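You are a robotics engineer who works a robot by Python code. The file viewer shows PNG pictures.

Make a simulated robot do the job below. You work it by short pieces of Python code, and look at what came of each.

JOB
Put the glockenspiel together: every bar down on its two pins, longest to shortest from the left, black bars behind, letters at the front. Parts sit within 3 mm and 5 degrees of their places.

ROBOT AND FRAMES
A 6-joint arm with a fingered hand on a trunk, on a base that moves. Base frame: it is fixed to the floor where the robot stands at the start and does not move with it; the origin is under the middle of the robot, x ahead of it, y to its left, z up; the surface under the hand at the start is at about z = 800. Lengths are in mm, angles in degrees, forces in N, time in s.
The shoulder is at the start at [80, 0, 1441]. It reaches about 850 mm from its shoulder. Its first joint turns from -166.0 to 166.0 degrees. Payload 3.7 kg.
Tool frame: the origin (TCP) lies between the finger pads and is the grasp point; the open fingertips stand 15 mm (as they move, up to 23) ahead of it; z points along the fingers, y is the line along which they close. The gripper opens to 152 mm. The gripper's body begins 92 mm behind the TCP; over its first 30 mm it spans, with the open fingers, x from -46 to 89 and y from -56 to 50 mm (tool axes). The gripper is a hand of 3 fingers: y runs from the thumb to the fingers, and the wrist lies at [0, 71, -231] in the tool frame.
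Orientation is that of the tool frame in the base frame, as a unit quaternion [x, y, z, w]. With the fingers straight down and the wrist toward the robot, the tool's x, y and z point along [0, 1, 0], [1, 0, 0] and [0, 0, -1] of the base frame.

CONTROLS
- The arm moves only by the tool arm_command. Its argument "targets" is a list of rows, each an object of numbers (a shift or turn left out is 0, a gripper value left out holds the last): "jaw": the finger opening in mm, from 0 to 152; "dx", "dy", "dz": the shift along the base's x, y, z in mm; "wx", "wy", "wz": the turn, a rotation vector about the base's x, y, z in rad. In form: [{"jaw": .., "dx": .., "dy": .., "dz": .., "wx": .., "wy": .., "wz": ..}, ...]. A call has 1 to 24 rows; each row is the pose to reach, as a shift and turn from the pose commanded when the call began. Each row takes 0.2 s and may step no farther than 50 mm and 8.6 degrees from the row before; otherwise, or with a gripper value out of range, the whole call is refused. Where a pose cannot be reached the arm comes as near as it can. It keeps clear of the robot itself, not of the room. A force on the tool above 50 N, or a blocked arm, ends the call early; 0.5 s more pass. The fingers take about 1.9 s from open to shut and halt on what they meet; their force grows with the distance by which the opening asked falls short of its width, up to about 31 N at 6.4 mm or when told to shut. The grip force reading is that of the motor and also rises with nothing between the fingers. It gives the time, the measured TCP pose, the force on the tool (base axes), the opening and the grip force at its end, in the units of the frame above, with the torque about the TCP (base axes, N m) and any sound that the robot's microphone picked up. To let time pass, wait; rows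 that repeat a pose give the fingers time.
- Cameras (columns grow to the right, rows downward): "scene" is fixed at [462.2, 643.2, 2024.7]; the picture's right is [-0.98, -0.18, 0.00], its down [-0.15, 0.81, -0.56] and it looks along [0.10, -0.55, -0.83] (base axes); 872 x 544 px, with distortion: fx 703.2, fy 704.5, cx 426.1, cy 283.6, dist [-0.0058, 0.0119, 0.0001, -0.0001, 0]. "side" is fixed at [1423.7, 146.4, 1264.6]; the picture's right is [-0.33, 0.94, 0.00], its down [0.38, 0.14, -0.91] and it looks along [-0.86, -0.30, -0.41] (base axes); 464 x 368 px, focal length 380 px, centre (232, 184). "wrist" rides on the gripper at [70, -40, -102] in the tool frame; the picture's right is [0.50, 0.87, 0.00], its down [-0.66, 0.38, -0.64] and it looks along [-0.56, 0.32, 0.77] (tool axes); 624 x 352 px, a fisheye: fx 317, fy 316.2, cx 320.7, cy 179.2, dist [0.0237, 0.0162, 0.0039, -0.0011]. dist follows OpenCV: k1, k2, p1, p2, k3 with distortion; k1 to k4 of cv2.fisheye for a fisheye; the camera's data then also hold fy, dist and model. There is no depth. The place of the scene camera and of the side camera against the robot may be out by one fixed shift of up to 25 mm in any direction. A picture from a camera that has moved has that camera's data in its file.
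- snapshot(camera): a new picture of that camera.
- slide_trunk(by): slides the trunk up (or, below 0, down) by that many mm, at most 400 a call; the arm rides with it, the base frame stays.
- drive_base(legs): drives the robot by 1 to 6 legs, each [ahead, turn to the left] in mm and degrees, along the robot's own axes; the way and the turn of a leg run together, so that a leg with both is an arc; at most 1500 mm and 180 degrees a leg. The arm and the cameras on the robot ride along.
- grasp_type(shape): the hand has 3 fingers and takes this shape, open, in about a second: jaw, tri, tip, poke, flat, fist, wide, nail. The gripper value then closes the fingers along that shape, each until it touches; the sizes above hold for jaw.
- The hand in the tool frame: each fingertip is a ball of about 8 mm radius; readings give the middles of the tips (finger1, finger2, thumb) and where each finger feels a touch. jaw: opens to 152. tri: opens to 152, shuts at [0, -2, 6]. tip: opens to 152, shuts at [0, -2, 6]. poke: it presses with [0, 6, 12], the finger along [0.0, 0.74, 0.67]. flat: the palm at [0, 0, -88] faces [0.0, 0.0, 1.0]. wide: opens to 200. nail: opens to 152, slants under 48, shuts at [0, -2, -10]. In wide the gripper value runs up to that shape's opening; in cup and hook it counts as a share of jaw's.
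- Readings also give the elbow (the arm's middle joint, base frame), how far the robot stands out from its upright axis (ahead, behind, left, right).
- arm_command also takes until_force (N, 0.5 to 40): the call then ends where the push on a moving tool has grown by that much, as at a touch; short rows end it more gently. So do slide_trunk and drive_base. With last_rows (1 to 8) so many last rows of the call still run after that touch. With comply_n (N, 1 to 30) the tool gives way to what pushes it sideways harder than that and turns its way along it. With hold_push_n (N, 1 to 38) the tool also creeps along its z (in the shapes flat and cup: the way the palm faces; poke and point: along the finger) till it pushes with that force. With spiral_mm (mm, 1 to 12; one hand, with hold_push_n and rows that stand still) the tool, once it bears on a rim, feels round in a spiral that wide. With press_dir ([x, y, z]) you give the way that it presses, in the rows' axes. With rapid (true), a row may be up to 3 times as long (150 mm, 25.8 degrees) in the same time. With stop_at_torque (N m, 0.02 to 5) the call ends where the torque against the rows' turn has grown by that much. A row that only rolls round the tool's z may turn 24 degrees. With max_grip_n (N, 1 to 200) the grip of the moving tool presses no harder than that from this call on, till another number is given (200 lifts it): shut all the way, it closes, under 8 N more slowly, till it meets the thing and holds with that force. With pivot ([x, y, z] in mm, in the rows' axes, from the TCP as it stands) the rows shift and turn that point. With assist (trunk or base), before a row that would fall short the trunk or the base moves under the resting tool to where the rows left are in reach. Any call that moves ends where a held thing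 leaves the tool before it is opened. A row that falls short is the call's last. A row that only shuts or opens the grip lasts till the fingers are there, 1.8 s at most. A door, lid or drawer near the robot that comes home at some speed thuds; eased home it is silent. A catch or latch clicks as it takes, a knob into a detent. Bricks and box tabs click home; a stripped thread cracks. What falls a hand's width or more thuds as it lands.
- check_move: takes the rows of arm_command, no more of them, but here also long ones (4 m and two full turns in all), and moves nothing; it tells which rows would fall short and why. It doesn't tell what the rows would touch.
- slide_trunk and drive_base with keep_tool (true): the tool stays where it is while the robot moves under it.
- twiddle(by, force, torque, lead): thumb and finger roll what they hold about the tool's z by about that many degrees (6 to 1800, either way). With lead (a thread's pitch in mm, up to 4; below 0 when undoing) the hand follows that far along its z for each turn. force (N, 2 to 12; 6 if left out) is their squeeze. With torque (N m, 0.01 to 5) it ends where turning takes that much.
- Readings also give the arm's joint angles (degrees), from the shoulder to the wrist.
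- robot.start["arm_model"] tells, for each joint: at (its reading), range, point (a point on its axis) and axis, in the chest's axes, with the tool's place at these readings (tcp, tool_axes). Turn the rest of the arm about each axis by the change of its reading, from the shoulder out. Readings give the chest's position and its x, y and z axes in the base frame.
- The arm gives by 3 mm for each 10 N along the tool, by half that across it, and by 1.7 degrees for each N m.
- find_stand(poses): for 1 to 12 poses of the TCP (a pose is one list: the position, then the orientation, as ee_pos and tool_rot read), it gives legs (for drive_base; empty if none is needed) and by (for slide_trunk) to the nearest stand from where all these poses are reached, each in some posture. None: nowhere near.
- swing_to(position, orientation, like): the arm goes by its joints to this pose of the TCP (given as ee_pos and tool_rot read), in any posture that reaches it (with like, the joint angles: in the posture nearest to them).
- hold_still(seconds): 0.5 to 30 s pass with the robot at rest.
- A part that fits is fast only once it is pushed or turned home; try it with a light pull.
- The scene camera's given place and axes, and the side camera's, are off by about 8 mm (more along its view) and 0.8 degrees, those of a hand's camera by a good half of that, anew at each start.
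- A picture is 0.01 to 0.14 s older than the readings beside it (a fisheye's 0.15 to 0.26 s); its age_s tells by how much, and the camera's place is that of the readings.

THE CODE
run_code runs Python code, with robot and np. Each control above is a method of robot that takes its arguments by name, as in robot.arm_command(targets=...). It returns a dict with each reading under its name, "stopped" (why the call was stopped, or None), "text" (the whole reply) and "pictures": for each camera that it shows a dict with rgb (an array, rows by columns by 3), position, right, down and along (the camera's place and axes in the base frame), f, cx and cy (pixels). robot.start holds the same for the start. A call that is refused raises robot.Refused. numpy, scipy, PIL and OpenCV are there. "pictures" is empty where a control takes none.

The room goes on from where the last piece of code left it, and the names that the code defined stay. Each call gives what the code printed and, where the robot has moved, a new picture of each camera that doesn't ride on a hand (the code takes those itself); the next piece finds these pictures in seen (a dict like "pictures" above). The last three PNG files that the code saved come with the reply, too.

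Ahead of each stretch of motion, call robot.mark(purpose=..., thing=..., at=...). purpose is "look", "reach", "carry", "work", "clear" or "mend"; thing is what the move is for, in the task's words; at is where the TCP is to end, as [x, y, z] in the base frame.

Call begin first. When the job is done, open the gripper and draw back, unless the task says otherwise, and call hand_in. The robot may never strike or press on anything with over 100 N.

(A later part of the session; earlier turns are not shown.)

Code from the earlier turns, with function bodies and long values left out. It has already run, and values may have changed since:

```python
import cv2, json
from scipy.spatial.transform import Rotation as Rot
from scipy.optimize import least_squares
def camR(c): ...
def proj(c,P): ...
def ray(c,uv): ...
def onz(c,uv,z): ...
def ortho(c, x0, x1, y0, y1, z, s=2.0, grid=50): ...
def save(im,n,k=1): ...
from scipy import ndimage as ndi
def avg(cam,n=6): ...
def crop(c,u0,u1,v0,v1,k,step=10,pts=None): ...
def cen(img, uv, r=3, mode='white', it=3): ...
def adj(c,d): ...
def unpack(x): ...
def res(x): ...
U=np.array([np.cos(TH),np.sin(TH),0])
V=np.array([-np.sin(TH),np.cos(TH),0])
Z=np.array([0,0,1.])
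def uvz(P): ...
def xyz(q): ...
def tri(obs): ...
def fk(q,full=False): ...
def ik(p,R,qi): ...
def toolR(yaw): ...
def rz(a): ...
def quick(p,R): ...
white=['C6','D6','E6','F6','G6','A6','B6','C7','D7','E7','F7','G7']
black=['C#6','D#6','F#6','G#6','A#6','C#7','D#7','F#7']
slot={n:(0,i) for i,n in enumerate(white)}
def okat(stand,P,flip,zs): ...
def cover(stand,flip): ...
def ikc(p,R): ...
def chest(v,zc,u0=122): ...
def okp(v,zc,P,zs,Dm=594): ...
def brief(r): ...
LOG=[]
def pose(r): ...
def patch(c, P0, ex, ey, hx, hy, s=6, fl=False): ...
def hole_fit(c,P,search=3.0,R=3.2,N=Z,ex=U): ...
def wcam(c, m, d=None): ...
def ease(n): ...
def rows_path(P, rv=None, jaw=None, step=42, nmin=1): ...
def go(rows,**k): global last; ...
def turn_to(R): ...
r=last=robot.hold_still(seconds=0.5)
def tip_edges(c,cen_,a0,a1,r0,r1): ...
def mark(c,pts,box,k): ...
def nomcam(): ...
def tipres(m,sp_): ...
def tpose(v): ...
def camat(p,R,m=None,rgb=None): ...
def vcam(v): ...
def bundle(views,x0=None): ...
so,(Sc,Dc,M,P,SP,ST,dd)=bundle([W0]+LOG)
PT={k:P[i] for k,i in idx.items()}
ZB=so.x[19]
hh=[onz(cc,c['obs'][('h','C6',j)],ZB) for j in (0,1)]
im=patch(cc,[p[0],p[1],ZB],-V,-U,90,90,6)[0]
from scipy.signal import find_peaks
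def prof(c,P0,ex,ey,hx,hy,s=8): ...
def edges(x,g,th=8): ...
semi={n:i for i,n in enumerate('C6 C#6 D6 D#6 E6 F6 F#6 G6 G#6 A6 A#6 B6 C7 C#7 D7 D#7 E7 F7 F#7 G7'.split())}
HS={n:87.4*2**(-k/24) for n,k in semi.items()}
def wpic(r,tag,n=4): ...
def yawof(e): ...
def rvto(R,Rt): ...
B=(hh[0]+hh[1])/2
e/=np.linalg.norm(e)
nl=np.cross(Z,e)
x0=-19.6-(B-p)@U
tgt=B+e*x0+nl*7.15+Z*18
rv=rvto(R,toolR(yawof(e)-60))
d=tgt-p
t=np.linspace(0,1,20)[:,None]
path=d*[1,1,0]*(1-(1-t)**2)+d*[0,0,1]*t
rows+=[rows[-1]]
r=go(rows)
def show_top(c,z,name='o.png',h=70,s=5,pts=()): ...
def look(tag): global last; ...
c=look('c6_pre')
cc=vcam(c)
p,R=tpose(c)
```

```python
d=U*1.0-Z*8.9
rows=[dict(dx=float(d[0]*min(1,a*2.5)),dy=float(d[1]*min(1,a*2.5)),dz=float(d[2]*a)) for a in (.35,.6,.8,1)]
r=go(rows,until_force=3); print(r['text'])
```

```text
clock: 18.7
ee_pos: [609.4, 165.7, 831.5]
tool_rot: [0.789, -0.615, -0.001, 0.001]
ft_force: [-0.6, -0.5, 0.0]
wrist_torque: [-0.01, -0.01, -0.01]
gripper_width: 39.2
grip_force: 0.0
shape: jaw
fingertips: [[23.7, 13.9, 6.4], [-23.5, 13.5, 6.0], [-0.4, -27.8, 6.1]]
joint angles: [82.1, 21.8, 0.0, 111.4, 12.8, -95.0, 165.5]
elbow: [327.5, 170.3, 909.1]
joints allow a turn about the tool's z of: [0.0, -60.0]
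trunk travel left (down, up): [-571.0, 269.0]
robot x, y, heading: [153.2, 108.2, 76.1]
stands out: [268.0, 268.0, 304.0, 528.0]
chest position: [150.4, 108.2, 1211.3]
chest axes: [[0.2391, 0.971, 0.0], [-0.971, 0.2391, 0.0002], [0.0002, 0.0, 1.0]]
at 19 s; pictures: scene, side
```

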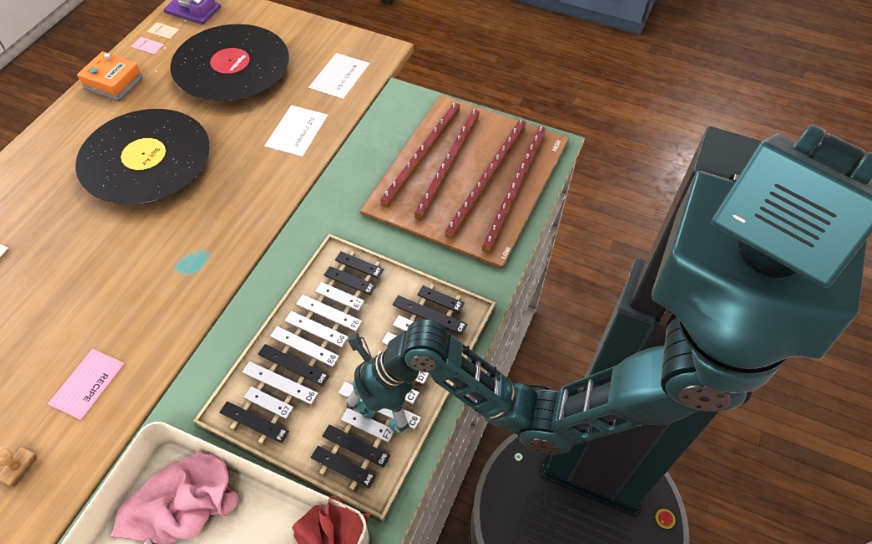

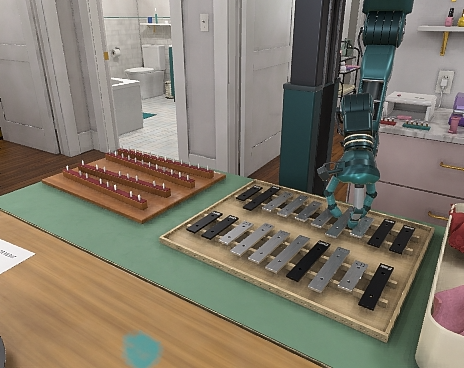

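```python
def teal_mask(c):
    im=cv2.GaussianBlur(c['rgb'].astype(np.float32),(0,0),1); R_,G_,B_=im[...,0],im[...,1],im[...,2]
    m=((G_-R_)>np.maximum(9,.2*G_))&((B_-R_)>np.maximum(9,.2*G_))&(B_>.86*G_)
    m=ndi.binary_opening(m,iterations=1); m=ndi.binary_fill_holes(ndi.binary_closing(np.pad(m,8,'edge'),iterations=4))[8:-8,8:-8]
    return m
def free(c,uv,rad):
    if 'dist_' not in c: c['dist_']=ndi.distance_transform_edt(~teal_mask(c))
    u,v=int(round(uv[0])),int(round(uv[1])); H,Wd=c['rgb'].shape[:2]
    return 3<=u<Wd-3 and 3<=v<H-3 and c['dist_'][v,u]>rad
def solve_pose(c,obs,PTm,sg=.3,start=None):
    p,R=tpose(c); Pm=np.array([PTm[k] for k in obs]); uv=np.array(list(obs.values()))
    def mk(x): return p+x[:3],Rot.from_rotvec(np.radians(x[3:6])).as_matrix()@R
    def f(x): return np.r_[((proj(camat(*mk(x)),Pm)-uv)/sg).ravel(),x[:2]/10,x[2]/1.2,x[3:5]/.1,x[5]/1.5]
    s=least_squares(f,np.zeros(6),loss='soft_l1'); return (*mk(s.x),s.x,np.abs(proj(camat(*mk(s.x)),Pm)-uv).max(1))
INTRAY=set(slot)
def tray_locate(c,search=3.5,skip=()):
    p,R=tpose(c)
    for it,se in enumerate((search,1.5)):
        cc=camat(p,R,rgb=c['rgb']); obs={}
        for n in INTRAY-set(skip):
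            for j in (0,1):
                k=('h',n,j); dist=np.linalg.norm(PT[k]-cc['position'])
                if dist>230 or not free(c,proj(cc,PT[k]),4.5*317/dist): continue
                f=hole_fit(cc,PT[k],se)
                if f and f[2]>.62: obs[k]=f[1]
        p,R,x,err=solve_pose(c,obs,PT)
    c['obs']=obs; return p,R,x,err
c=look('c6_down'); print(last['ee_pos'])
p,R,x,err=tray_locate(c); print(x,err,list(c['obs'])); print('height over bar',p[2]-ZB,uvz(p)-uvz(PT[('h','C6',1)]))
x_=tray_locate(LOG[-2]); print(x_[2],x_[0][2]-ZB,uvz(x_[0])-uvz(PT[('h','C6',1)]))
```

```text
[609.4, 165.7, 831.7]
[ 0.86  1.13 -0.88 -0.03  0.01  0.11] [0.17 0.17 0.06 0.25 0.11 0.26] [('h', 'F7', 0), ('h', 'F7', 1), ('h', 'D7', 1), ('h', 'A#6', 0), ('h', 'C6', 1), ('h', 'G#6', 1)]
height over bar 9.20694773323487 [27.19  6.24  9.21]
[ 1.4   1.16 -0.   -0.07  0.04  0.18] 17.15428580187688 [25.33  6.96 17.15]
at 19 s; pictures: scene, side
```

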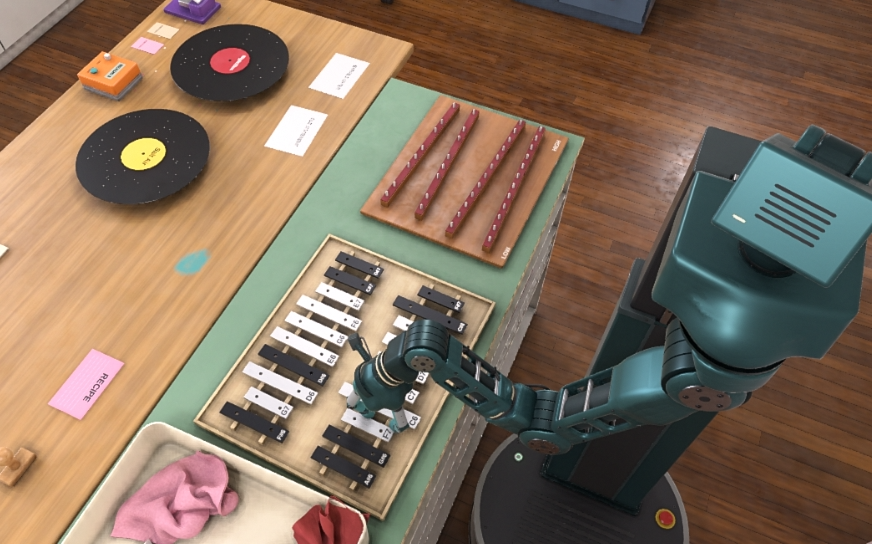

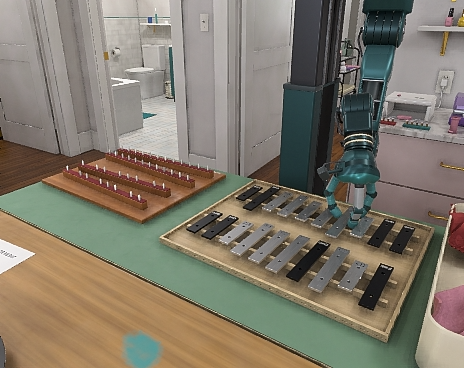

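```python
d=-U*.6+V*.6-Z*1.4
row=dict(dx=float(d[0]),dy=float(d[1]),dz=float(d[2]))
r=go([row,row,dict(row,jaw=0)],max_grip_n=7); print(r['text'])
c=look('c6_grip'); print(last['text'])
p,R,x,err=tray_locate(c,skip=['C6']); print(x,err,list(c['obs'])); print('height over bar',p[2]-ZB,uvz(p)-uvz(PT[('h','C6',1)]))
save(c['rgb'],'w.png',1.5)
```

```text
clock: 20.5
ee_pos: [609.3, 167.1, 831.1]
tool_rot: [0.789, -0.615, -0.002, 0.001]
ft_force: [-1.4, 0.5, 1.5]
mean force: [-0.05, -0.17, 0.39]
wrist_torque: [0.01, 0.05, 0.0]
gripper_width: 30.8
grip_force: 5.2
shape: jaw
fingertips: [[24.9, 13.9, 6.0], [-18.7, 10.8, 7.0], [-0.2, -24.2, 6.2]]
touch: [[18.4, 11.1, 6.5], [-16.5, 10.2, 10.9], -]
joint angles: [81.9, 21.7, 0.0, 111.4, 12.7, -94.9, 165.6]
elbow: [325.3, 171.0, 907.2]
joints allow a turn about the tool's z of: [0.0, -60.0]
trunk travel left (down, up): [-571.0, 269.0]
robot x, y, heading: [153.2, 108.2, 76.1]
stands out: [268.0, 268.0, 304.0, 527.0]
chest position: [150.0, 108.3, 1211.4]
chest axes: [[0.239, 0.971, 0.0], [-0.971, 0.239, -0.0002], [-0.0002, 0.0001, 1.0]]
clock: 21.0
ee_pos: [607.9, 168.0, 830.2]
tool_rot: [0.789, -0.615, -0.002, 0.001]
ft_force: [-2.6, -0.1, 0.5]
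mean force: [-1.62, 1.03, 0.56]
wrist_torque: [-0.04, 0.01, 0.04]
gripper_width: 30.9
grip_force: 6.9
shape: jaw
fingertips: [[22.7, 13.7, 6.1], [-18.3, 9.6, 5.0], [0.5, -18.1, 3.4]]
touch: [[17.6, 10.6, 6.7], [-17.5, 9.1, 12.8], [4.6, -15.4, 7.4]]
joint angles: [81.9, 21.6, 0.0, 111.6, 12.7, -95.0, 165.6]
elbow: [325.3, 171.0, 907.2]
trunk travel left (down, up): [-571.0, 269.0]
robot x, y, heading: [153.2, 108.2, 76.1]
stands out: [268.0, 268.0, 304.0, 526.0]
chest position: [149.9, 108.4, 1211.3]
chest axes: [[0.239, 0.971, -0.0001], [-0.971, 0.239, -0.0003], [-0.0003, 0.0001, 1.0]]
[ 1.42  0.33 -0.53 -0.05  0.01  0.15] [0.12 0.09 0.07 0.21 0.25] [('h', 'F7', 0), ('h', 'F7', 1), ('h', 'D7', 1), ('h', 'A#6', 0), ('h', 'G#6', 1)]
height over bar 8.341387216059275 [26.03  7.41  8.34]
at 21 s; pictures: scene, side, w.png
```

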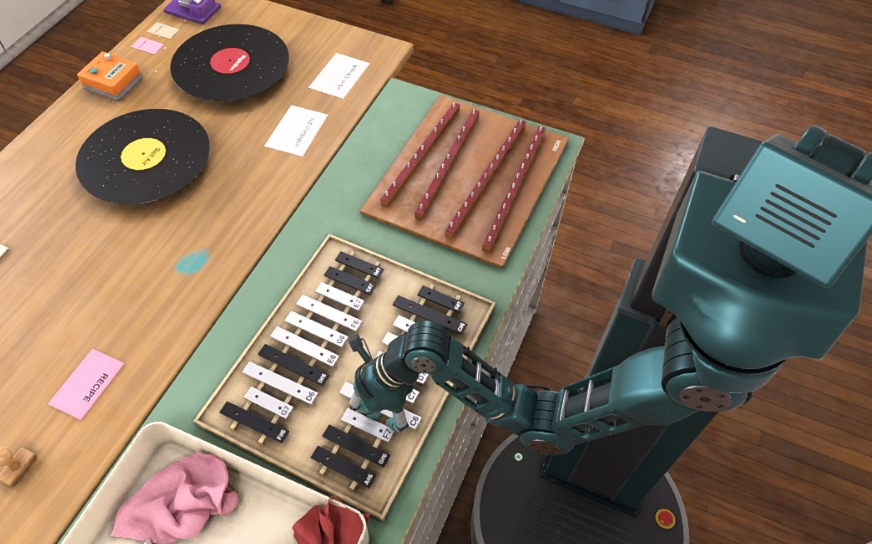

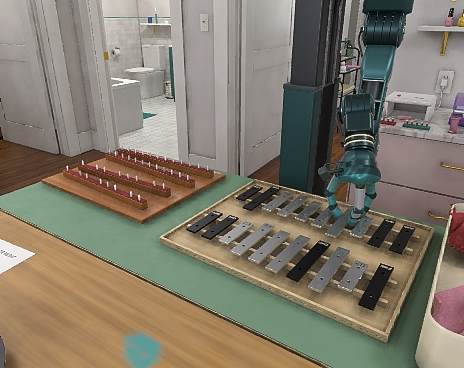

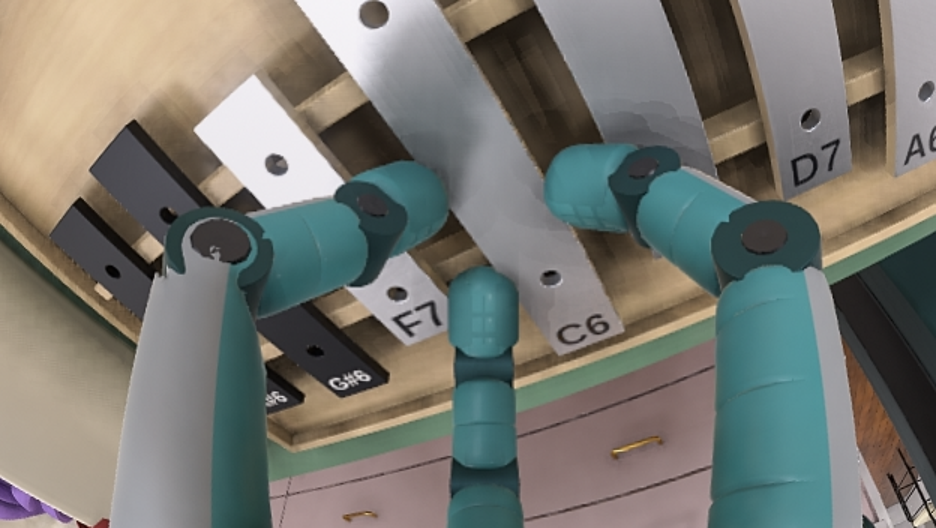

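```python
c=look('c6_grip2'); print({k:last[k] for k in('gripper_width','grip_force','fingertips','touch','mean force')})
def tuv(q): q=np.array(q,float); return np.stack([.5*q[...,0]-.866*q[...,1],-.866*q[...,0]-.5*q[...,1],q[...,2]],-1)
print(tuv(last['fingertips']))
p,R,x,err=tray_locate(c,skip=['C6']); cc=camat(p,R,rgb=c['rgb']); print(p[2]-ZB)
for j in (0,1):
    f=hole_fit(cc,PT[('h','C6',j)],2.5); print(f and (uvz(f[0]-p),uvz(f[0]-PT[('h','C6',j)]),f[2]))
for u in (55,35,-30,-50):
    x,g=prof(cc,np.r_[p[:2],ZB]+u*U,V,U,50,1.5); print('bar u',u,edges(x,g.mean(1),18))
save(crop(c,200,460,70,260,4,20),'w.png')
```

```text
{'gripper_width': 30.8, 'grip_force': 7.0, 'fingertips': [[22.7, 13.7, 6.1], [-18.3, 9.6, 5.0], [0.5, -18.1, 3.4]], 'touch': [[18.5, 10.7, 7.5], [-17.1, 7.9, 11.7], [5.0, -14.9, 7.3]], 'mean force': [-1.99, 1.33, 0.33]}
[[ -0.51 -26.51   6.1 ]
 [-17.46  11.05   5.  ]
 [ 15.92   8.62   3.4 ]]
8.533504375776033
None
(array([-26.55,  -7.96,  -8.53]), array([-1.07, -0.46,  0.  ]), np.float32(0.81502247))
bar u 55 [(-21.6, 113), (3.3, -206), (20.1, 40), (22.6, 118), (47.4, -159)]
bar u 35 [(-39.1, -134), (-29.9, 23), (-21.8, 70), (3.7, -80), (20.1, 62), (22.7, 129), (44.4, -20), (47.4, -75), (48.4, 27)]
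bar u -30 [(-37.9, -59), (-36.4, 22), (-20.6, 69), (-8.1, -19), (-5.8, 19), (4.6, -29), (30.7, 20)]
bar u -50 [(-46.2, 56), (-19.7, 34), (-15.1, -53), (-13.4, 23), (-11.3, -24), (-9.4, 54), (-7.1, -54), (-5.3, 20), (-0.9, -38), (1.2, 55), (17.6, -72), (41.4, 55)]
at 21 s; pictures: scene, side, w.png
```

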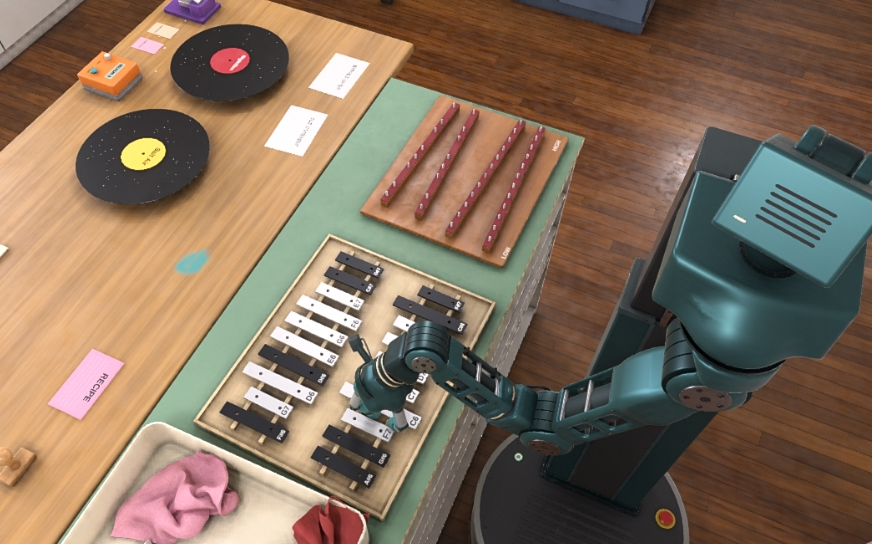

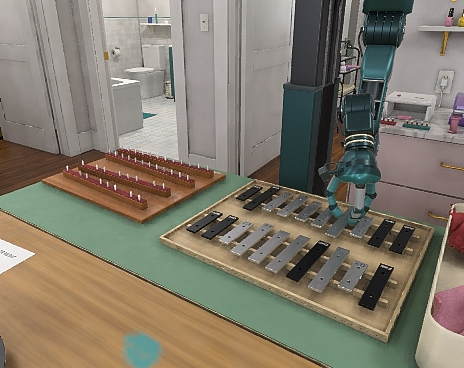

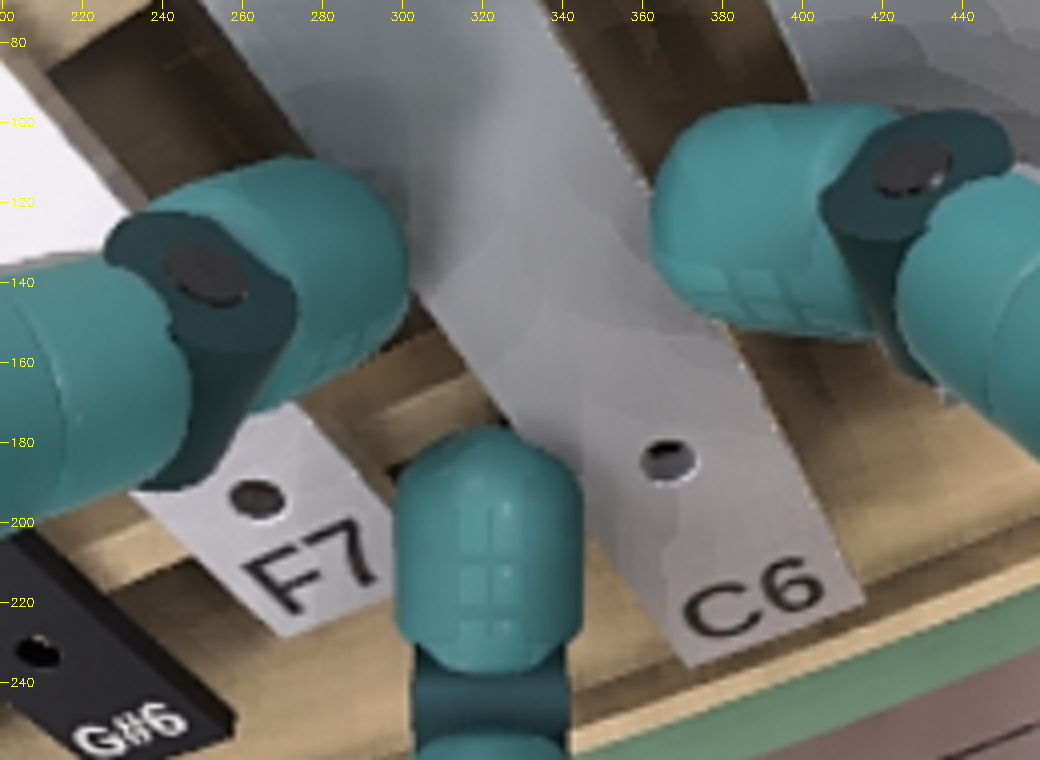

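```python
robot.mark(purpose='mend',thing='bar C6',at=last['ee_pos'])
def rowd(d,**k): return dict(dx=float(d[0]),dy=float(d[1]),dz=float(d[2]),**k)
def st(r=None):
    r=r or last; print('t',r['clock'],'w',r['gripper_width'],'gf',r['grip_force'],'F',r.get('mean force',r['ft_force']),'tips',tuv(r['fingertips']).round(1).tolist(),'touch',[tuv(t).round(1).tolist() if isinstance(t,(list,tuple)) else t for t in r.get('touch',[])])
d=-U*.8-Z*1.0-V*.3
r=go([rowd(0*d,jaw=39),rowd(d),rowd(d)],max_grip_n=12); st()
c=look('c6_re'); st()
p,R,x,err=tray_locate(c,skip=['C6']); cc=camat(p,R,rgb=c['rgb']); print(p[2]-ZB)
f=hole_fit(cc,PT[('h','C6',1)],2.5); print(uvz(f[0]-p))
```

```text
t 22.6 w 39.3 gf 0.0 F [-0.5, 0.2, 0.2] tips [[-0.7, -28.6, 6.6], [-24.3, 14.5, 5.9], [24.0, 13.8, 5.9]] touch []
t 23.1 w 39.6 gf 0.1 F [0.46, -0.36, -0.08] tips [[-0.7, -28.6, 6.6], [-24.3, 14.5, 5.9], [24.0, 13.8, 5.9]] touch []
7.404142620892685
[-25.74  -6.15  -7.4 ]
at 23 s; pictures: scene, side
```

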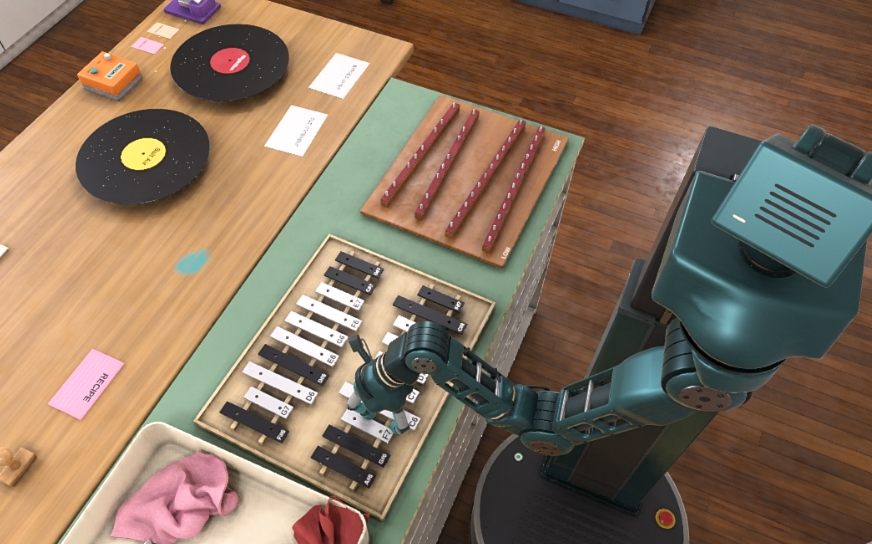

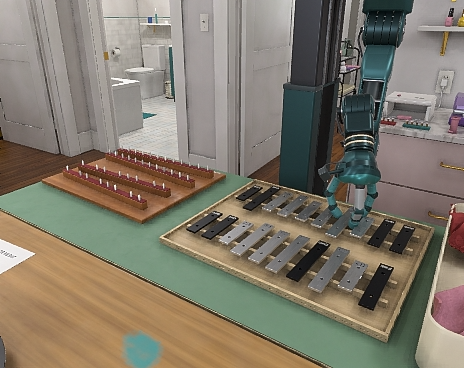

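```python
r=go([dict(jaw=34)]); st()
c=look('c6_g2'); st()
p,R,x,err=tray_locate(c,skip=['C6']); cc=camat(p,R,rgb=c['rgb']); print(p[2]-ZB)
f=hole_fit(cc,PT[('h','C6',1)],2.5); print(uvz(f[0]-p))
for u in (55,35,-30):
    x,g=prof(cc,np.r_[p[:2],ZB]+u*U,V,U,50,1.5); print('bar u',u,edges(x,g.mean(1),25))
```

```text
t 24.0 w 34.6 gf 4.8 F [-0.39, 0.18, 0.34] tips [[-0.2, -26.4, 6.3], [-19.2, 11.1, 5.2], [18.8, 11.5, 3.3]] touch [[0.7, -20.3, 7.6], [-18.1, 4.4, 7.1], [18.1, 4.2, 7.8]]
t 24.6 w 35.7 gf 5.6 F [-0.26, 0.16, 1.07] tips [[0.2, -28.3, 6.7], [-19.6, 12.4, 5.1], [19.4, 10.8, 4.6]] touch [[0.3, -20.5, 7.3], [-20.1, 4.8, 7.1], [19.8, 4.5, 6.9]]
8.081774221678074
[-25.91  -7.46  -8.08]
bar u 55 [(-20.9, 113), (4.2, -208), (19.8, 41), (22.3, 112), (47.1, -153)]
bar u 35 [(-39.4, -129), (-21.1, 70), (4.4, -85), (20.2, 41), (22.9, 155)]
bar u -30 [(-37.6, -55), (-20.1, 59), (4.7, -26)]
at 25 s; pictures: scene, side
```

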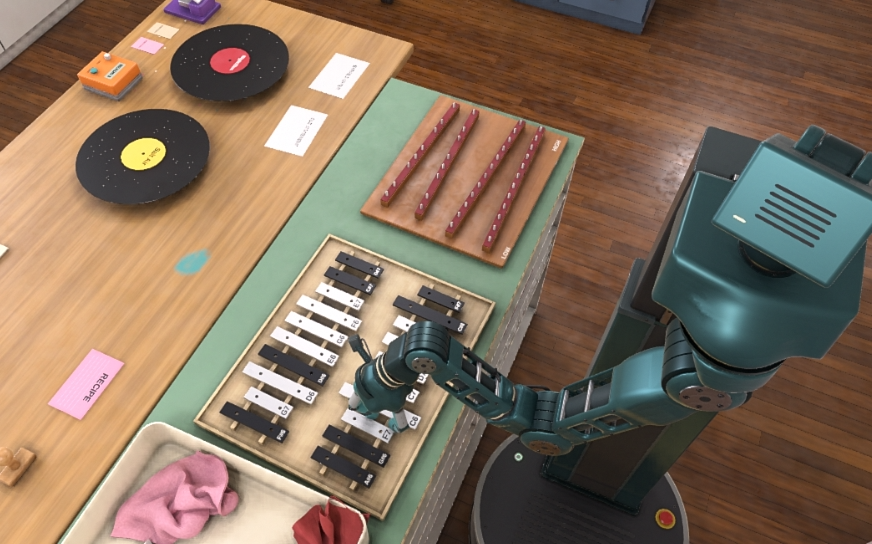

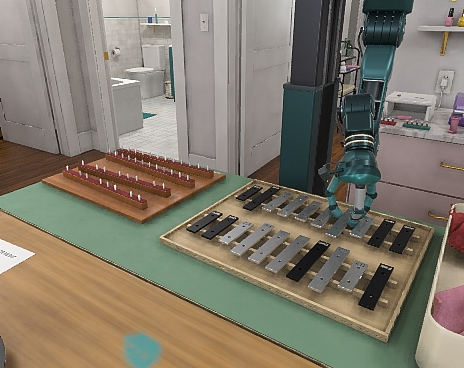

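```python
robot.mark(purpose='carry',thing='bar C6',at=xyz([549,-104,848]).tolist())
r=go([rowd(Z*z) for z in (4,11,22,36,48)]); st()
c=look('c6_lift'); st()
p,R=tpose(c); cc=vcam(c)
for u in (55,35,-30):
    x,g=prof(cc,p-Z*8+u*U,V,U,40,1.5); print('bar u',u,edges(x,g.mean(1),25))
f=hole_fit(cc,p+xyz([-26,-7.5,-8]),2.5); print(uvz(f[0]-p))
save(c['rgb'],'w.png',1.5)
```

```text
STOPPED: stopped in row 5: the held thing left the tool; the commanded pose is now the measured one
t 26.2 w 34.7 gf 0.1 F [1.0, -0.3, 0.3] tips [[0.2, -25.9, 5.6], [-22.4, 12.9, 5.6], [21.4, 12.5, 5.8]] touch []
t 26.7 w 34.7 gf 0.1 F [-0.24, 0.16, -0.08] tips [[0.2, -25.9, 5.6], [-22.4, 12.9, 5.6], [21.4, 12.5, 5.8]] touch []
bar u 55 [(-24.7, 40), (-22.9, 41), (-18.1, 150), (-0.2, -177), (4.9, 175), (22.7, -85), (30.8, -25), (32.8, -103), (35.2, 70)]
bar u 35 [(-38.8, -167), (-21.3, 67), (-3.2, -229), (4.1, 78), (5.4, 176), (14.3, -27), (23.1, -85), (30.8, 31)]
bar u -30 [(-34.4, 44), (5.3, -58)]
[-27.31  -9.29  -8.  ]
at 27 s; pictures: scene, side, w.png
```

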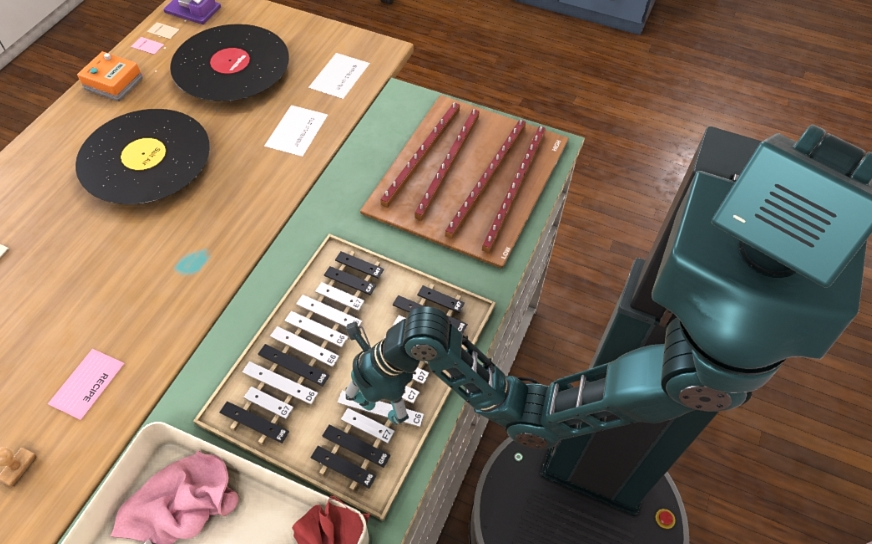

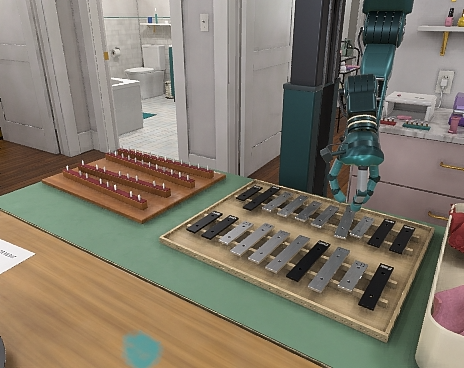

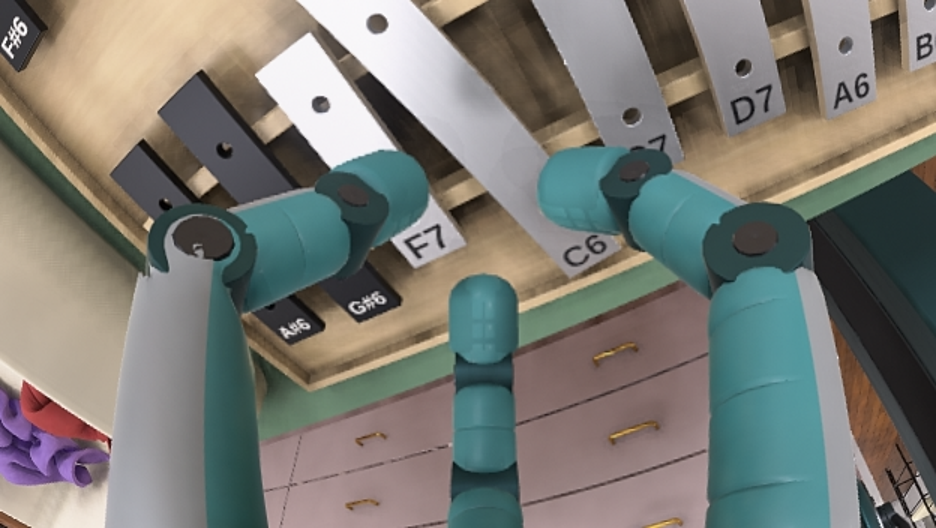

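```python
c=LOG[-1]; p,R,x,err=tray_locate(c,skip=['C6']); print(x,err,list(c['obs']),p[2]-ZB)
robot.mark(purpose='mend',thing='bar C6',at=xyz([562,265,820]).tolist())
r=last=robot.grasp_type(shape='wide'); print(r['text'])
c=look('wide'); st(); save(c['rgb'],'w.png',1.5)
D1=avg('side',3); save(crop(D1,280,410,130,250,6,10),'a.png')
```

```text
[ 0.91  1.15 -0.85 -0.06  0.05  0.18] [1.21 0.18 0.14 0.41 0.09] [('h', 'C7', 1), ('h', 'F7', 0), ('h', 'D7', 1), ('h', 'A6', 1), ('h', 'G#6', 0)] 49.882557866229035
clock: 27.6
ee_pos: [609.0, 167.6, 872.3]
tool_rot: [0.789, -0.614, -0.001, 0.001]
ft_force: [-0.6, -0.1, 0.9]
wrist_torque: [-0.02, 0.0, 0.01]
gripper_width: 160.5
grip_force: 0.0
shape: wide
fingertips: [[89.9, 51.9, -4.2], [-89.6, 52.0, -4.5], [0.2, -100.3, -5.6]]
joint angles: [81.8, 26.0, 0.0, 115.1, 12.9, -102.7, 167.4]
elbow: [350.9, 165.3, 921.8]
trunk travel left (down, up): [-573.0, 267.0]
robot x, y, heading: [153.2, 108.2, 76.1]
stands out: [268.0, 268.0, 304.0, 533.0]
chest position: [150.4, 108.2, 1211.3]
chest axes: [[0.2391, 0.971, 0.0], [-0.971, 0.2391, 0.0001], [0.0001, 0.0, 1.0]]
t 28.2 w 197.8 gf 0.0 F [-0.12, 0.2, 0.13] tips [[0.3, -109.1, -9.1], [-93.3, 54.9, -8.9], [94.4, 54.4, -11.8]] touch []
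side 0.5369981414508469
at 28 s; pictures: scene, side, w.png, a.png
```

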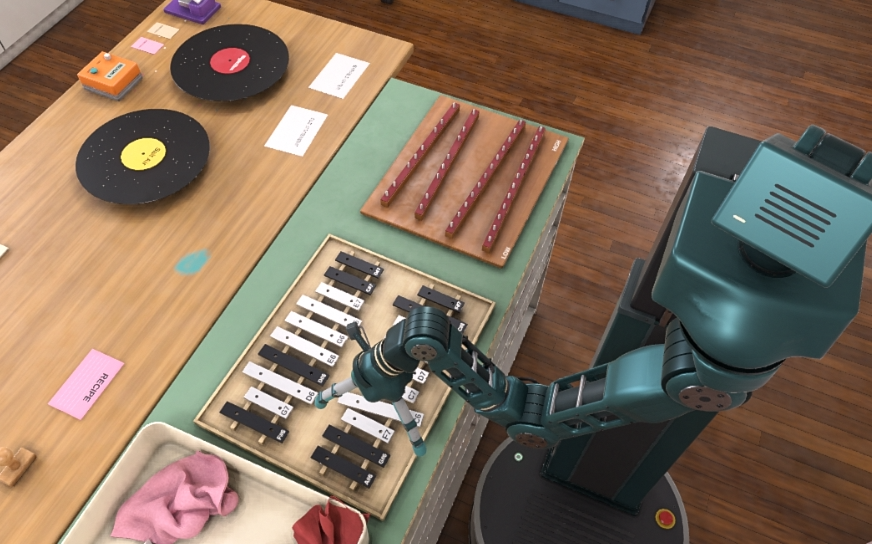

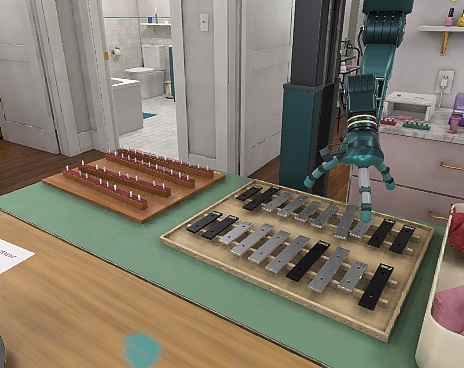

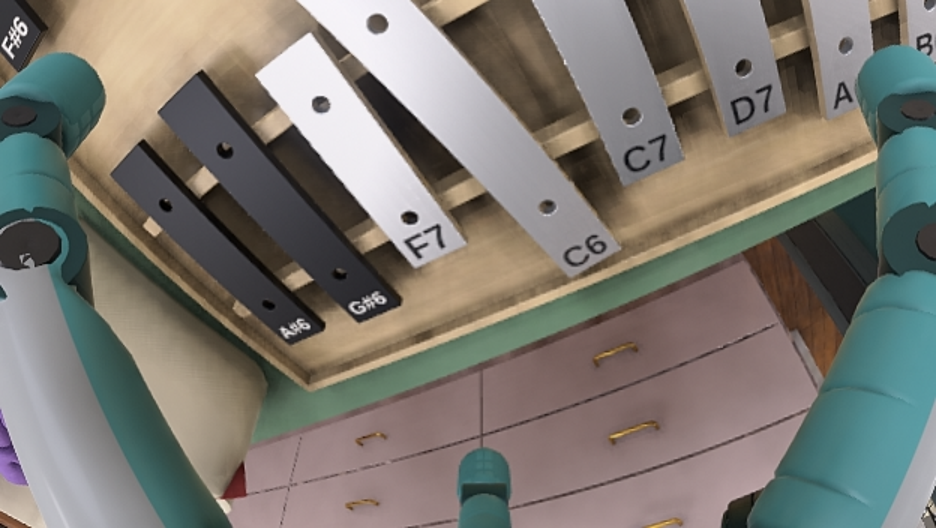

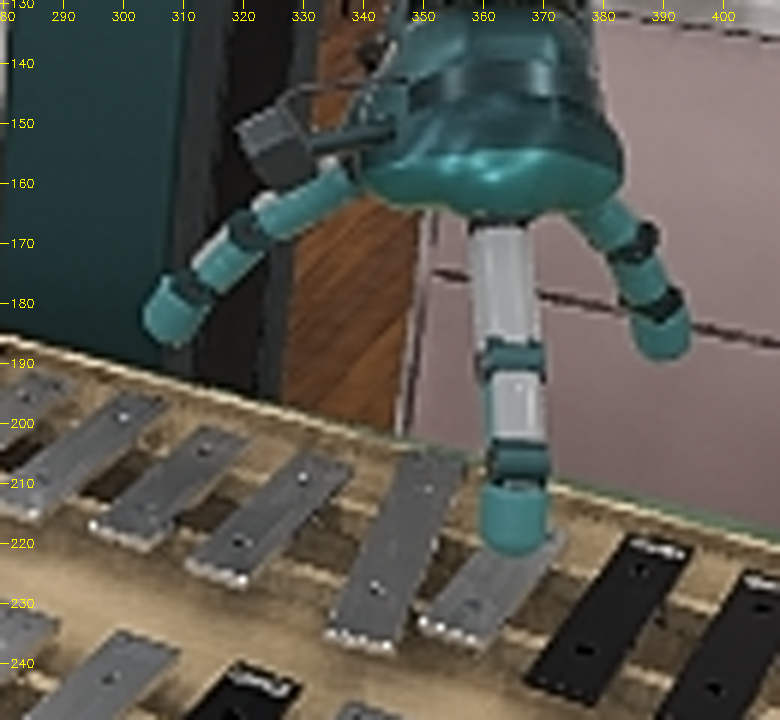

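```python
p,R,x,err=tray_locate(c,skip=['C6']); print(x,err,list(c['obs']),p[2]-ZB); cc=camat(p,R,rgb=c['rgb'])
for j,q in enumerate([(377,23),(547,206)]):
    f=hole_fit(cc,onz(cc,np.array(q)/1.5,ZB),2.5); PT[('h','C6',j)]=f[0]; print(uvz(f[0]),f[2])
def barframe(n):
    a,b=PT[('h',n,0)],PT[('h',n,1)]; e=(a-b)/np.linalg.norm(a-b); return (a+b)/2,e,np.cross(Z,e)
B,e,nl=barframe('C6'); print(uvz(B),yawof(e)+15.2,np.linalg.norm(PT[('h','C6',0)]-PT[('h','C6',1)]))
for n in ('C6','F7','C7','G#6'):
    B_,e_,n_=barframe(n); x,g=prof(cc,B_+n_*9.5,e_,n_,110,1.2); print(n,HS[n]/.552/2,edges(x,g.mean(1),14))
im=patch(cc,xyz([545,320,ZB]),-V,-U,110,100,4)[0]; save(im,'o.png')
S1=avg('scene',3)
for z in (812,815,818):
    print(z,uvz(onz(cc,np.array([(309,387),(700,243)])/1.5,z)),uvz(onz(Sc,[(382.5,517.5),(494.5,302.5)],z)),uvz(onz(Dc,[(434,227.5),(252.5,180)],z)))
```

```text
[ 0.92  1.04 -0.81 -0.03  0.02  0.18] [1.39 0.11 1.98 0.16 0.24 0.06 0.58 0.03 0.26] [('h', 'C7', 1), ('h', 'F7', 0), ('h', 'F7', 1), ('h', 'D7', 1), ('h', 'A6', 1), ('h', 'A#6', 0), ('h', 'A#6', 1), ('h', 'G#6', 0), ('h', 'G#6', 1)] 49.87324051722419
Traceback (most recent call last):
  File "code32", line 4, in <module>
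    f=hole_fit(cc,onz(cc,np.array(q)/1.5,ZB),2.5); PT[('h','C6',j)]=f[0]; print(uvz(f[0]),f[2])
                                                                    ~^^^
TypeError: 'NoneType' object is not subscriptable
at 28 s; pictures: none, as the robot has not moved
```

```python
def hole_fit(c,P,search=3.0,R=3.2,N=Z,ex=U):
    ey=np.cross(ex,N); s=6; h=search+R+3; P=np.asarray(P,float); H,Wd=c['rgb'].shape[:2]
    ang=np.linspace(0,2*np.pi,48,endpoint=False); cs=np.c_[np.cos(ang),np.sin(ang)]
    ring=proj(c,P+(cs[:,:1]*ex+cs[:,1:]*ey)*(R+1.3))
    if ring.min()<0 or ring[:,0].max()>Wd-1 or ring[:,1].max()>H-1: return None
    xs=(np.arange(int(2*h*s))+.5)/s-h; X,Y=np.meshgrid(xs,xs); uv=proj(c,P+X[...,None]*ex+Y[...,None]*ey).astype(np.float32)
    g=cv2.GaussianBlur(cv2.remap(c['rgb'].astype(np.float32),uv[...,0],uv[...,1],cv2.INTER_CUBIC,borderMode=cv2.BORDER_REPLICATE),(0,0),1.0)
    def samp(xy): 
        q=((xy+h)*s-.5).astype(np.float32); return cv2.remap(g,q[...,0].reshape(-1,48),q[...,1].reshape(-1,48),cv2.INTER_LINEAR)
    gr=np.arange(-search,search+.01,.25); C=np.stack(np.meshgrid(gr,gr),-1).reshape(-1,1,2)
    def score(C):
        o=samp(C+cs*(R+.8)); i=samp(C+cs*(R-.6)); bg=np.median(o,1,keepdims=True)
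        sc=np.clip(bg.mean(-1)*.25,10,45)
        di=np.tanh(np.linalg.norm(i-bg,axis=-1)/1.73/sc); do=np.tanh(np.linalg.norm(o-bg,axis=-1)/1.73/sc)
        return (di-do).mean(1)
    sc=score(C); k=sc.argmax(); gr=np.arange(-.5,.51,.0625); C=C[k]+np.stack(np.meshgrid(gr,gr),-1).reshape(-1,1,2)
    sc=score(C); w=np.exp((sc-sc.max())/.02); xy=(C[:,0]*w[:,None]).sum(0)/w.sum()
    Q=P+xy[0]*ex+xy[1]*ey; return Q,proj(c,Q),float(sc.max())
for j,q in enumerate([(377,23),(547,206)]):
    f=hole_fit(cc,onz(cc,np.array(q)/1.5,ZB),2.5); PT[('h','C6',j)]=f[0]; print(uvz(f[0]),f[2])
def barframe(n):
    a,b=PT[('h',n,0)],PT[('h',n,1)]; e=(a-b)/np.linalg.norm(a-b); return (a+b)/2,e,np.cross(Z,e)
B,e,nl=barframe('C6'); print(uvz(B),yawof(e)+15.2,np.linalg.norm(PT[('h','C6',0)]-PT[('h','C6',1)]))
for n in ('C6','F7','C7','G#6'):
    B_,e_,n_=barframe(n); x,g=prof(cc,B_+n_*10.5,e_,n_,110,.8); print(n,round(HS[n]/.552/2,1),[a for a in edges(x,g.mean(1),14) if abs(a[0])>40])
im=patch(cc,xyz([545,320,ZB]),-V,-U,110,100,4)[0]; save(im,'o.png')
for z in (812,815,818):
    print(z,uvz(onz(cc,np.array([(309,387),(700,243)])/1.5,z)).tolist(),uvz(onz(Sc,[(382.5,517.5),(494.5,302.5)],z)).tolist(),uvz(onz(Dc,[(434,227.5),(252.5,180)],z)).tolist())
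```

```text
[600.02 325.77 820.8 ] 0.964268147945404
[513.97 312.56 820.8 ] 0.7845613956451416
[557.   319.16 820.8 ] 8.727693041915387 87.05733598262667
C6 79.2 [(-106.9, 32), (-87.2, 60), (-81.6, -45), (-78.7, 31), (64.6, -170)]
F7 48.5 [(-92.7, 37), (-86.7, -43), (-81.2, 14), (-49.8, -15), (-47.7, 60), (-45.1, -30), (48.4, -129), (80.1, -161)]
C7 56.0 [(-94.6, 50), (-88.7, -34), (-55.2, 17)]
G#6 62.8 [(-92.9, 51), (-87.6, -40), (-81.3, 21), (-62.2, -94), (-55.1, 23), (-52.3, -15), (61.6, -30), (62.6, 179), (63.4, -21)]
812 [[467.0009775562305, 486.31414886084525, 812.0], [457.13788553653524, 262.6246951956144, 812.0]] [[462.93652386791723, 489.7509860643951, 812.0], [456.7810154382501, 13.035916971571083, 812.0]] [[464.3815993805993, 490.6345326796875, 812.0], [468.9296701467526, 11.62074473654778, 812.0]]
815 [[469.7513359989831, 482.4084743207895, 815.0], [460.0799076626184, 263.065846633261, 815.0]] [[462.4528435620766, 490.4245162181125, 815.0], [456.31269556191614, 14.89903987741385, 815.0]] [[470.31542279748936, 490.95202551884915, 815.0], [474.83253853509694, 15.198495879060882, 815.0]]
818 [[472.50169444173565, 478.5027997807336, 818.0], [463.02192978870147, 263.5069980709075, 818.0]] [[461.969163256236, 491.09804637183004, 818.0], [455.8443756855822, 16.762162783256517, 818.0]] [[476.2492462143794, 491.2695183580107, 818.0], [480.7354069234412, 18.776247021573955, 818.0]]
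at 28 s; pictures: o.png
```

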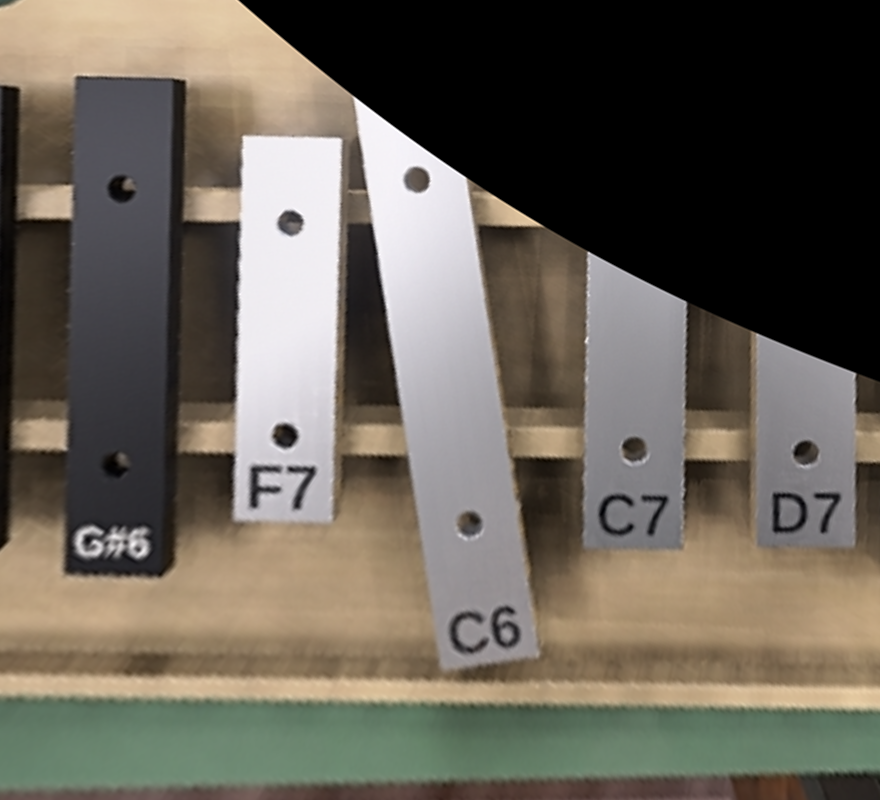

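```python
HL={n:HS[n]*.901 for n in HS}; RC={n:(HL[n]+7.5)/.866 for n in HS}; ZT=ZB+.8
D210=np.array([-.866,-.5,0])
def beta(n): return np.degrees(np.arcsin(11.5/(1.5*RC[n]-4)))
def gpose(n,B,e,h,zt,rc=None):
    R=Rot.from_rotvec(-e*np.radians(beta(n))).as_matrix()@toolR(yawof(e)-60)
    return np.r_[B[:2],h]-R@(D210*(rc or RC[n])/2+Z*zt),R
def reach(p,R,r=None):
    r=r or last; A=np.array(r['chest axes']).T; return ikc(A.T@(p-np.array(r['chest position'])),A.T@R)
tp,tR=gpose('C6',B,e,ZT+22,-4); print(uvz(tp),reach(tp,tR),RC['C6'],beta('C6'))
Bp=(PT[('p',0,0)]+PT[('p',1,0)])/2
print(reach(*gpose('C6',Bp,U,870,-4)),reach(*gpose('C6',Bp,U,838,-4)))
for v in (250,200,150,100,50): print(v,reach(*gpose('C6',xyz([565,v,0]),U,870,-4)))
d=tp-p; t=np.linspace(0,1,20)[:,None]; path=d*[1,1,0]*(1-(1-t)**2)+d*[0,0,1]*t
r=go(rows_path(path,rvto(R,tR),jaw=189,nmin=5),max_grip_n=14); st()
c=look('c6_h2'); st(); save(c['rgb'],'w.png',1.5)
p,R,x,err=tray_locate(c,skip=['C7','F7']); print(x,err,list(c['obs']),uvz(p-tp),np.degrees(rvto(R,tR)))
T=p+np.array(last['fingertips'])@R.T; print((T-B)@np.c_[e,nl,Z])
```

```text
[564.58 269.79 843.55] (array([ 88.46,  25.78, 108.28,  18.64, -99.78, 151.64]), np.float64(414.9180156186221)) 99.59284064665128 4.53672073474518
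(array([137.13,  56.09,  52.98,  35.54, -93.85, 110.16]), np.float64(571.8562717071554)) (array([137.13,  54.76,  48.83,  35.45, -89.38, 106.97]), np.float64(578.7906070646171))
250 (array([  97.35,   28.41,  110.63,   19.08, -104.53,  153.18]), np.float64(405.9005464606581))
200 (array([ 104.5 ,   29.46,  108.54,   23.17, -105.28,  148.23]), np.float64(413.9224082078758))
150 (array([ 111.26,   31.3 ,  104.87,   26.76, -105.56,  143.1 ]), np.float64(427.67781736909285))
100 (array([ 117.49,   33.91,   99.62,   29.73, -105.32,  137.77]), np.float64(446.63734726958506))
50 (array([ 123.12,   37.28,   92.73,   32.05, -104.47,  132.17]), np.float64(470.1718553208709))
t 29.5 w 188.0 gf 0.0 F [0.3, 0.3, 0.3] tips [[0.2, -102.7, -5.6], [-87.8, 50.7, -6.3], [88.7, 51.8, -6.3]] touch []
t 30.0 w 188.0 gf 0.1 F [0.14, -0.03, -0.1] tips [[0.2, -102.7, -5.6], [-87.8, 50.7, -6.3], [88.7, 51.8, -6.3]] touch []
[ 1.21  1.34 -0.89 -0.16  0.07  0.27] [0.41 0.14 0.1  0.34 0.51 0.09] [('h', 'D7', 0), ('h', 'B6', 1), ('h', 'A6', 0), ('h', 'C6', 0), ('h', 'C6', 1), ('h', 'G#6', 1)] [-0.4   0.26 -1.22] [-0.07  0.38 -0.01]
[[  -0.27 -151.57   35.04]
 [ -88.18    1.37   23.34]
 [  88.31    2.49   24.38]]
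at 30 s; pictures: scene, side, w.png
```

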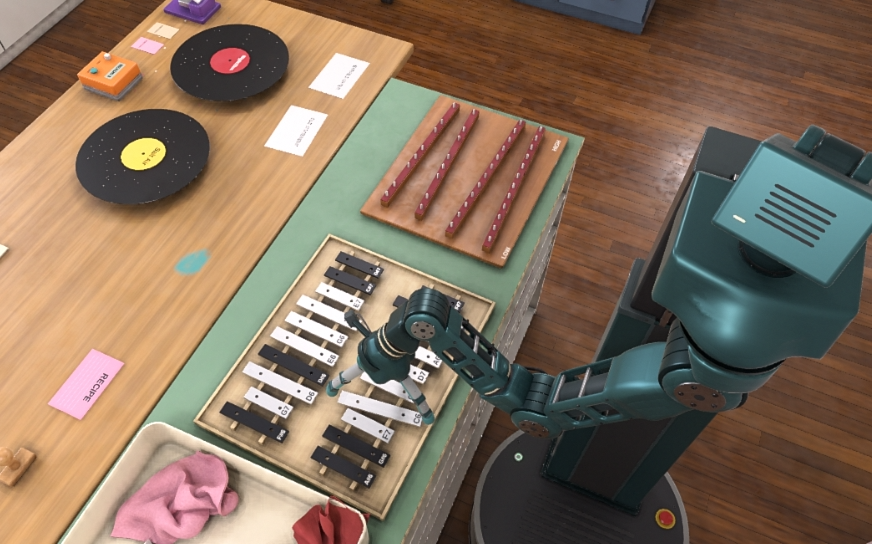

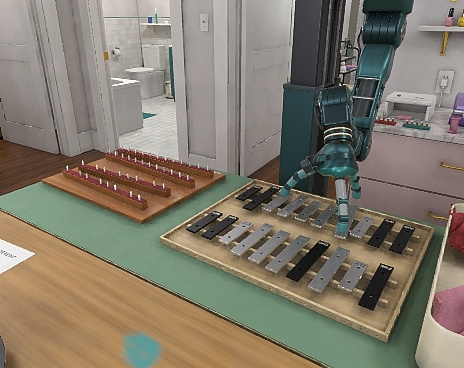

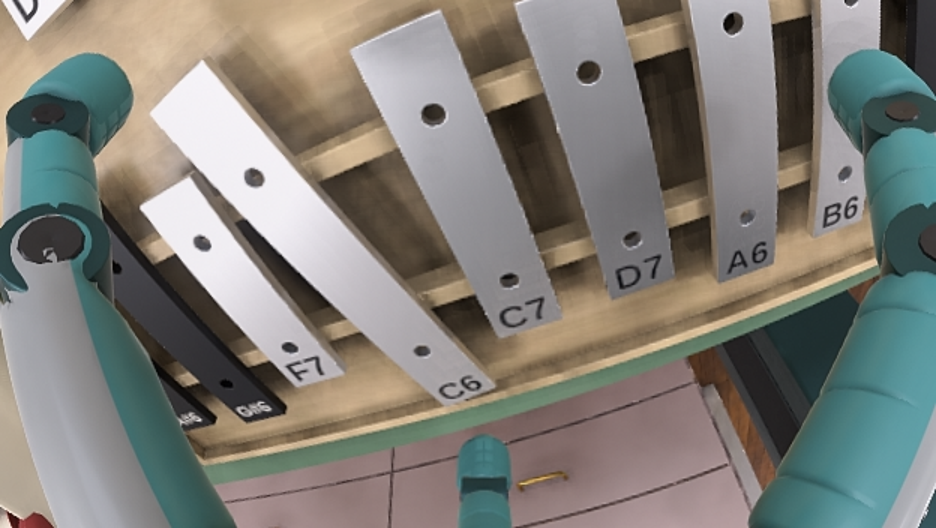

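```python
tp,tR=gpose('C6',B,e,ZT+.2,-4.6); d=tp-p; rv=rvto(R,tR); print(uvz(d))
def rowdr(d,rv,**k): return dict(rowd(d),wx=float(rv[0]),wy=float(rv[1]),wz=float(rv[2]),**k)
rows=[rowdr(d*[min(1,2*a),min(1,2*a),a],rv*min(1,2*a)) for a in (.25,.5,.72,.9,1)]
r=go(rows,until_force=4); st()
c=look('c6_d2'); st()
p,R,x,err=tray_locate(c,skip=['C7','F7']); print(x,err,list(c['obs']),uvz(p-tp),np.degrees(rvto(R,tR)))
T=p+np.array(last['fingertips'])@R.T; print((T-B)@np.c_[e,nl,Z])
if not r['stopped'] and np.abs(p-tp).max()<1.6:
    r=go([dict(jaw=180)]); st()
    c=look('c6_g3'); st(); save(c['rgb'],'w.png',1.5)
    p,R,x,err=tray_locate(c,skip=['C7','F7','C6']); T=p+np.array(last['fingertips'])@R.T; print((T-B)@np.c_[e,nl,Z])
    print([((p+R@np.array(t)-B)@np.c_[e,nl,Z]).round(1) for t in last.get('touch',[]) if isinstance(t,list)])
```

```text
[  0.4   -0.31 -21.18]
t 31.4 w 187.9 gf 0.0 F [0.7, 0.8, -0.6] tips [[0.2, -102.7, -5.6], [-87.8, 50.7, -6.3], [88.7, 51.8, -6.3]] touch []
t 31.9 w 187.9 gf 0.1 F [0.18, -0.1, 0.15] tips [[0.2, -102.7, -5.6], [-87.8, 50.7, -6.3], [88.7, 51.8, -6.3]] touch []
[ 1.58  1.66 -0.57 -0.01  0.08  0.3 ] [0.77 0.28 0.3  0.5  0.22] [('h', 'D7', 0), ('h', 'A6', 0), ('h', 'C6', 0), ('h', 'C6', 1), ('h', 'G#6', 1)] [0.41 0.48 0.87] [ 0.   -0.08  0.03]
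[[   0.61 -151.5    14.95]
 [ -87.31    1.48    3.6 ]
 [  89.19    2.49    3.28]]
t 33.0 w 168.0 gf 5.7 F [0.03, 0.15, 1.71] tips [[-0.4, -85.0, 2.8], [-85.4, 49.4, -2.1], [83.8, 48.5, -2.0]] touch [[0.3, -88.4, 10.5], [-79.0, 48.8, -0.8], [77.6, 48.4, -2.0]]
t 33.6 w 172.7 gf 1.2 F [0.38, -1.07, 4.88] tips [[-0.1, -91.5, 1.0], [-86.9, 48.9, -3.1], [83.6, 49.2, -1.0]] touch [None, [-80.5, 49.5, -2.3], [78.4, 48.7, -0.6]]
[[  -0.88 -141.3     9.02]
 [ -86.43   -0.23    2.27]
 [  84.06   -1.56   -0.03]]
[array([-80.1,   0.2,   1.4]), array([78.9, -2. , -0.4])]
at 34 s; pictures: scene, side, w.png
```

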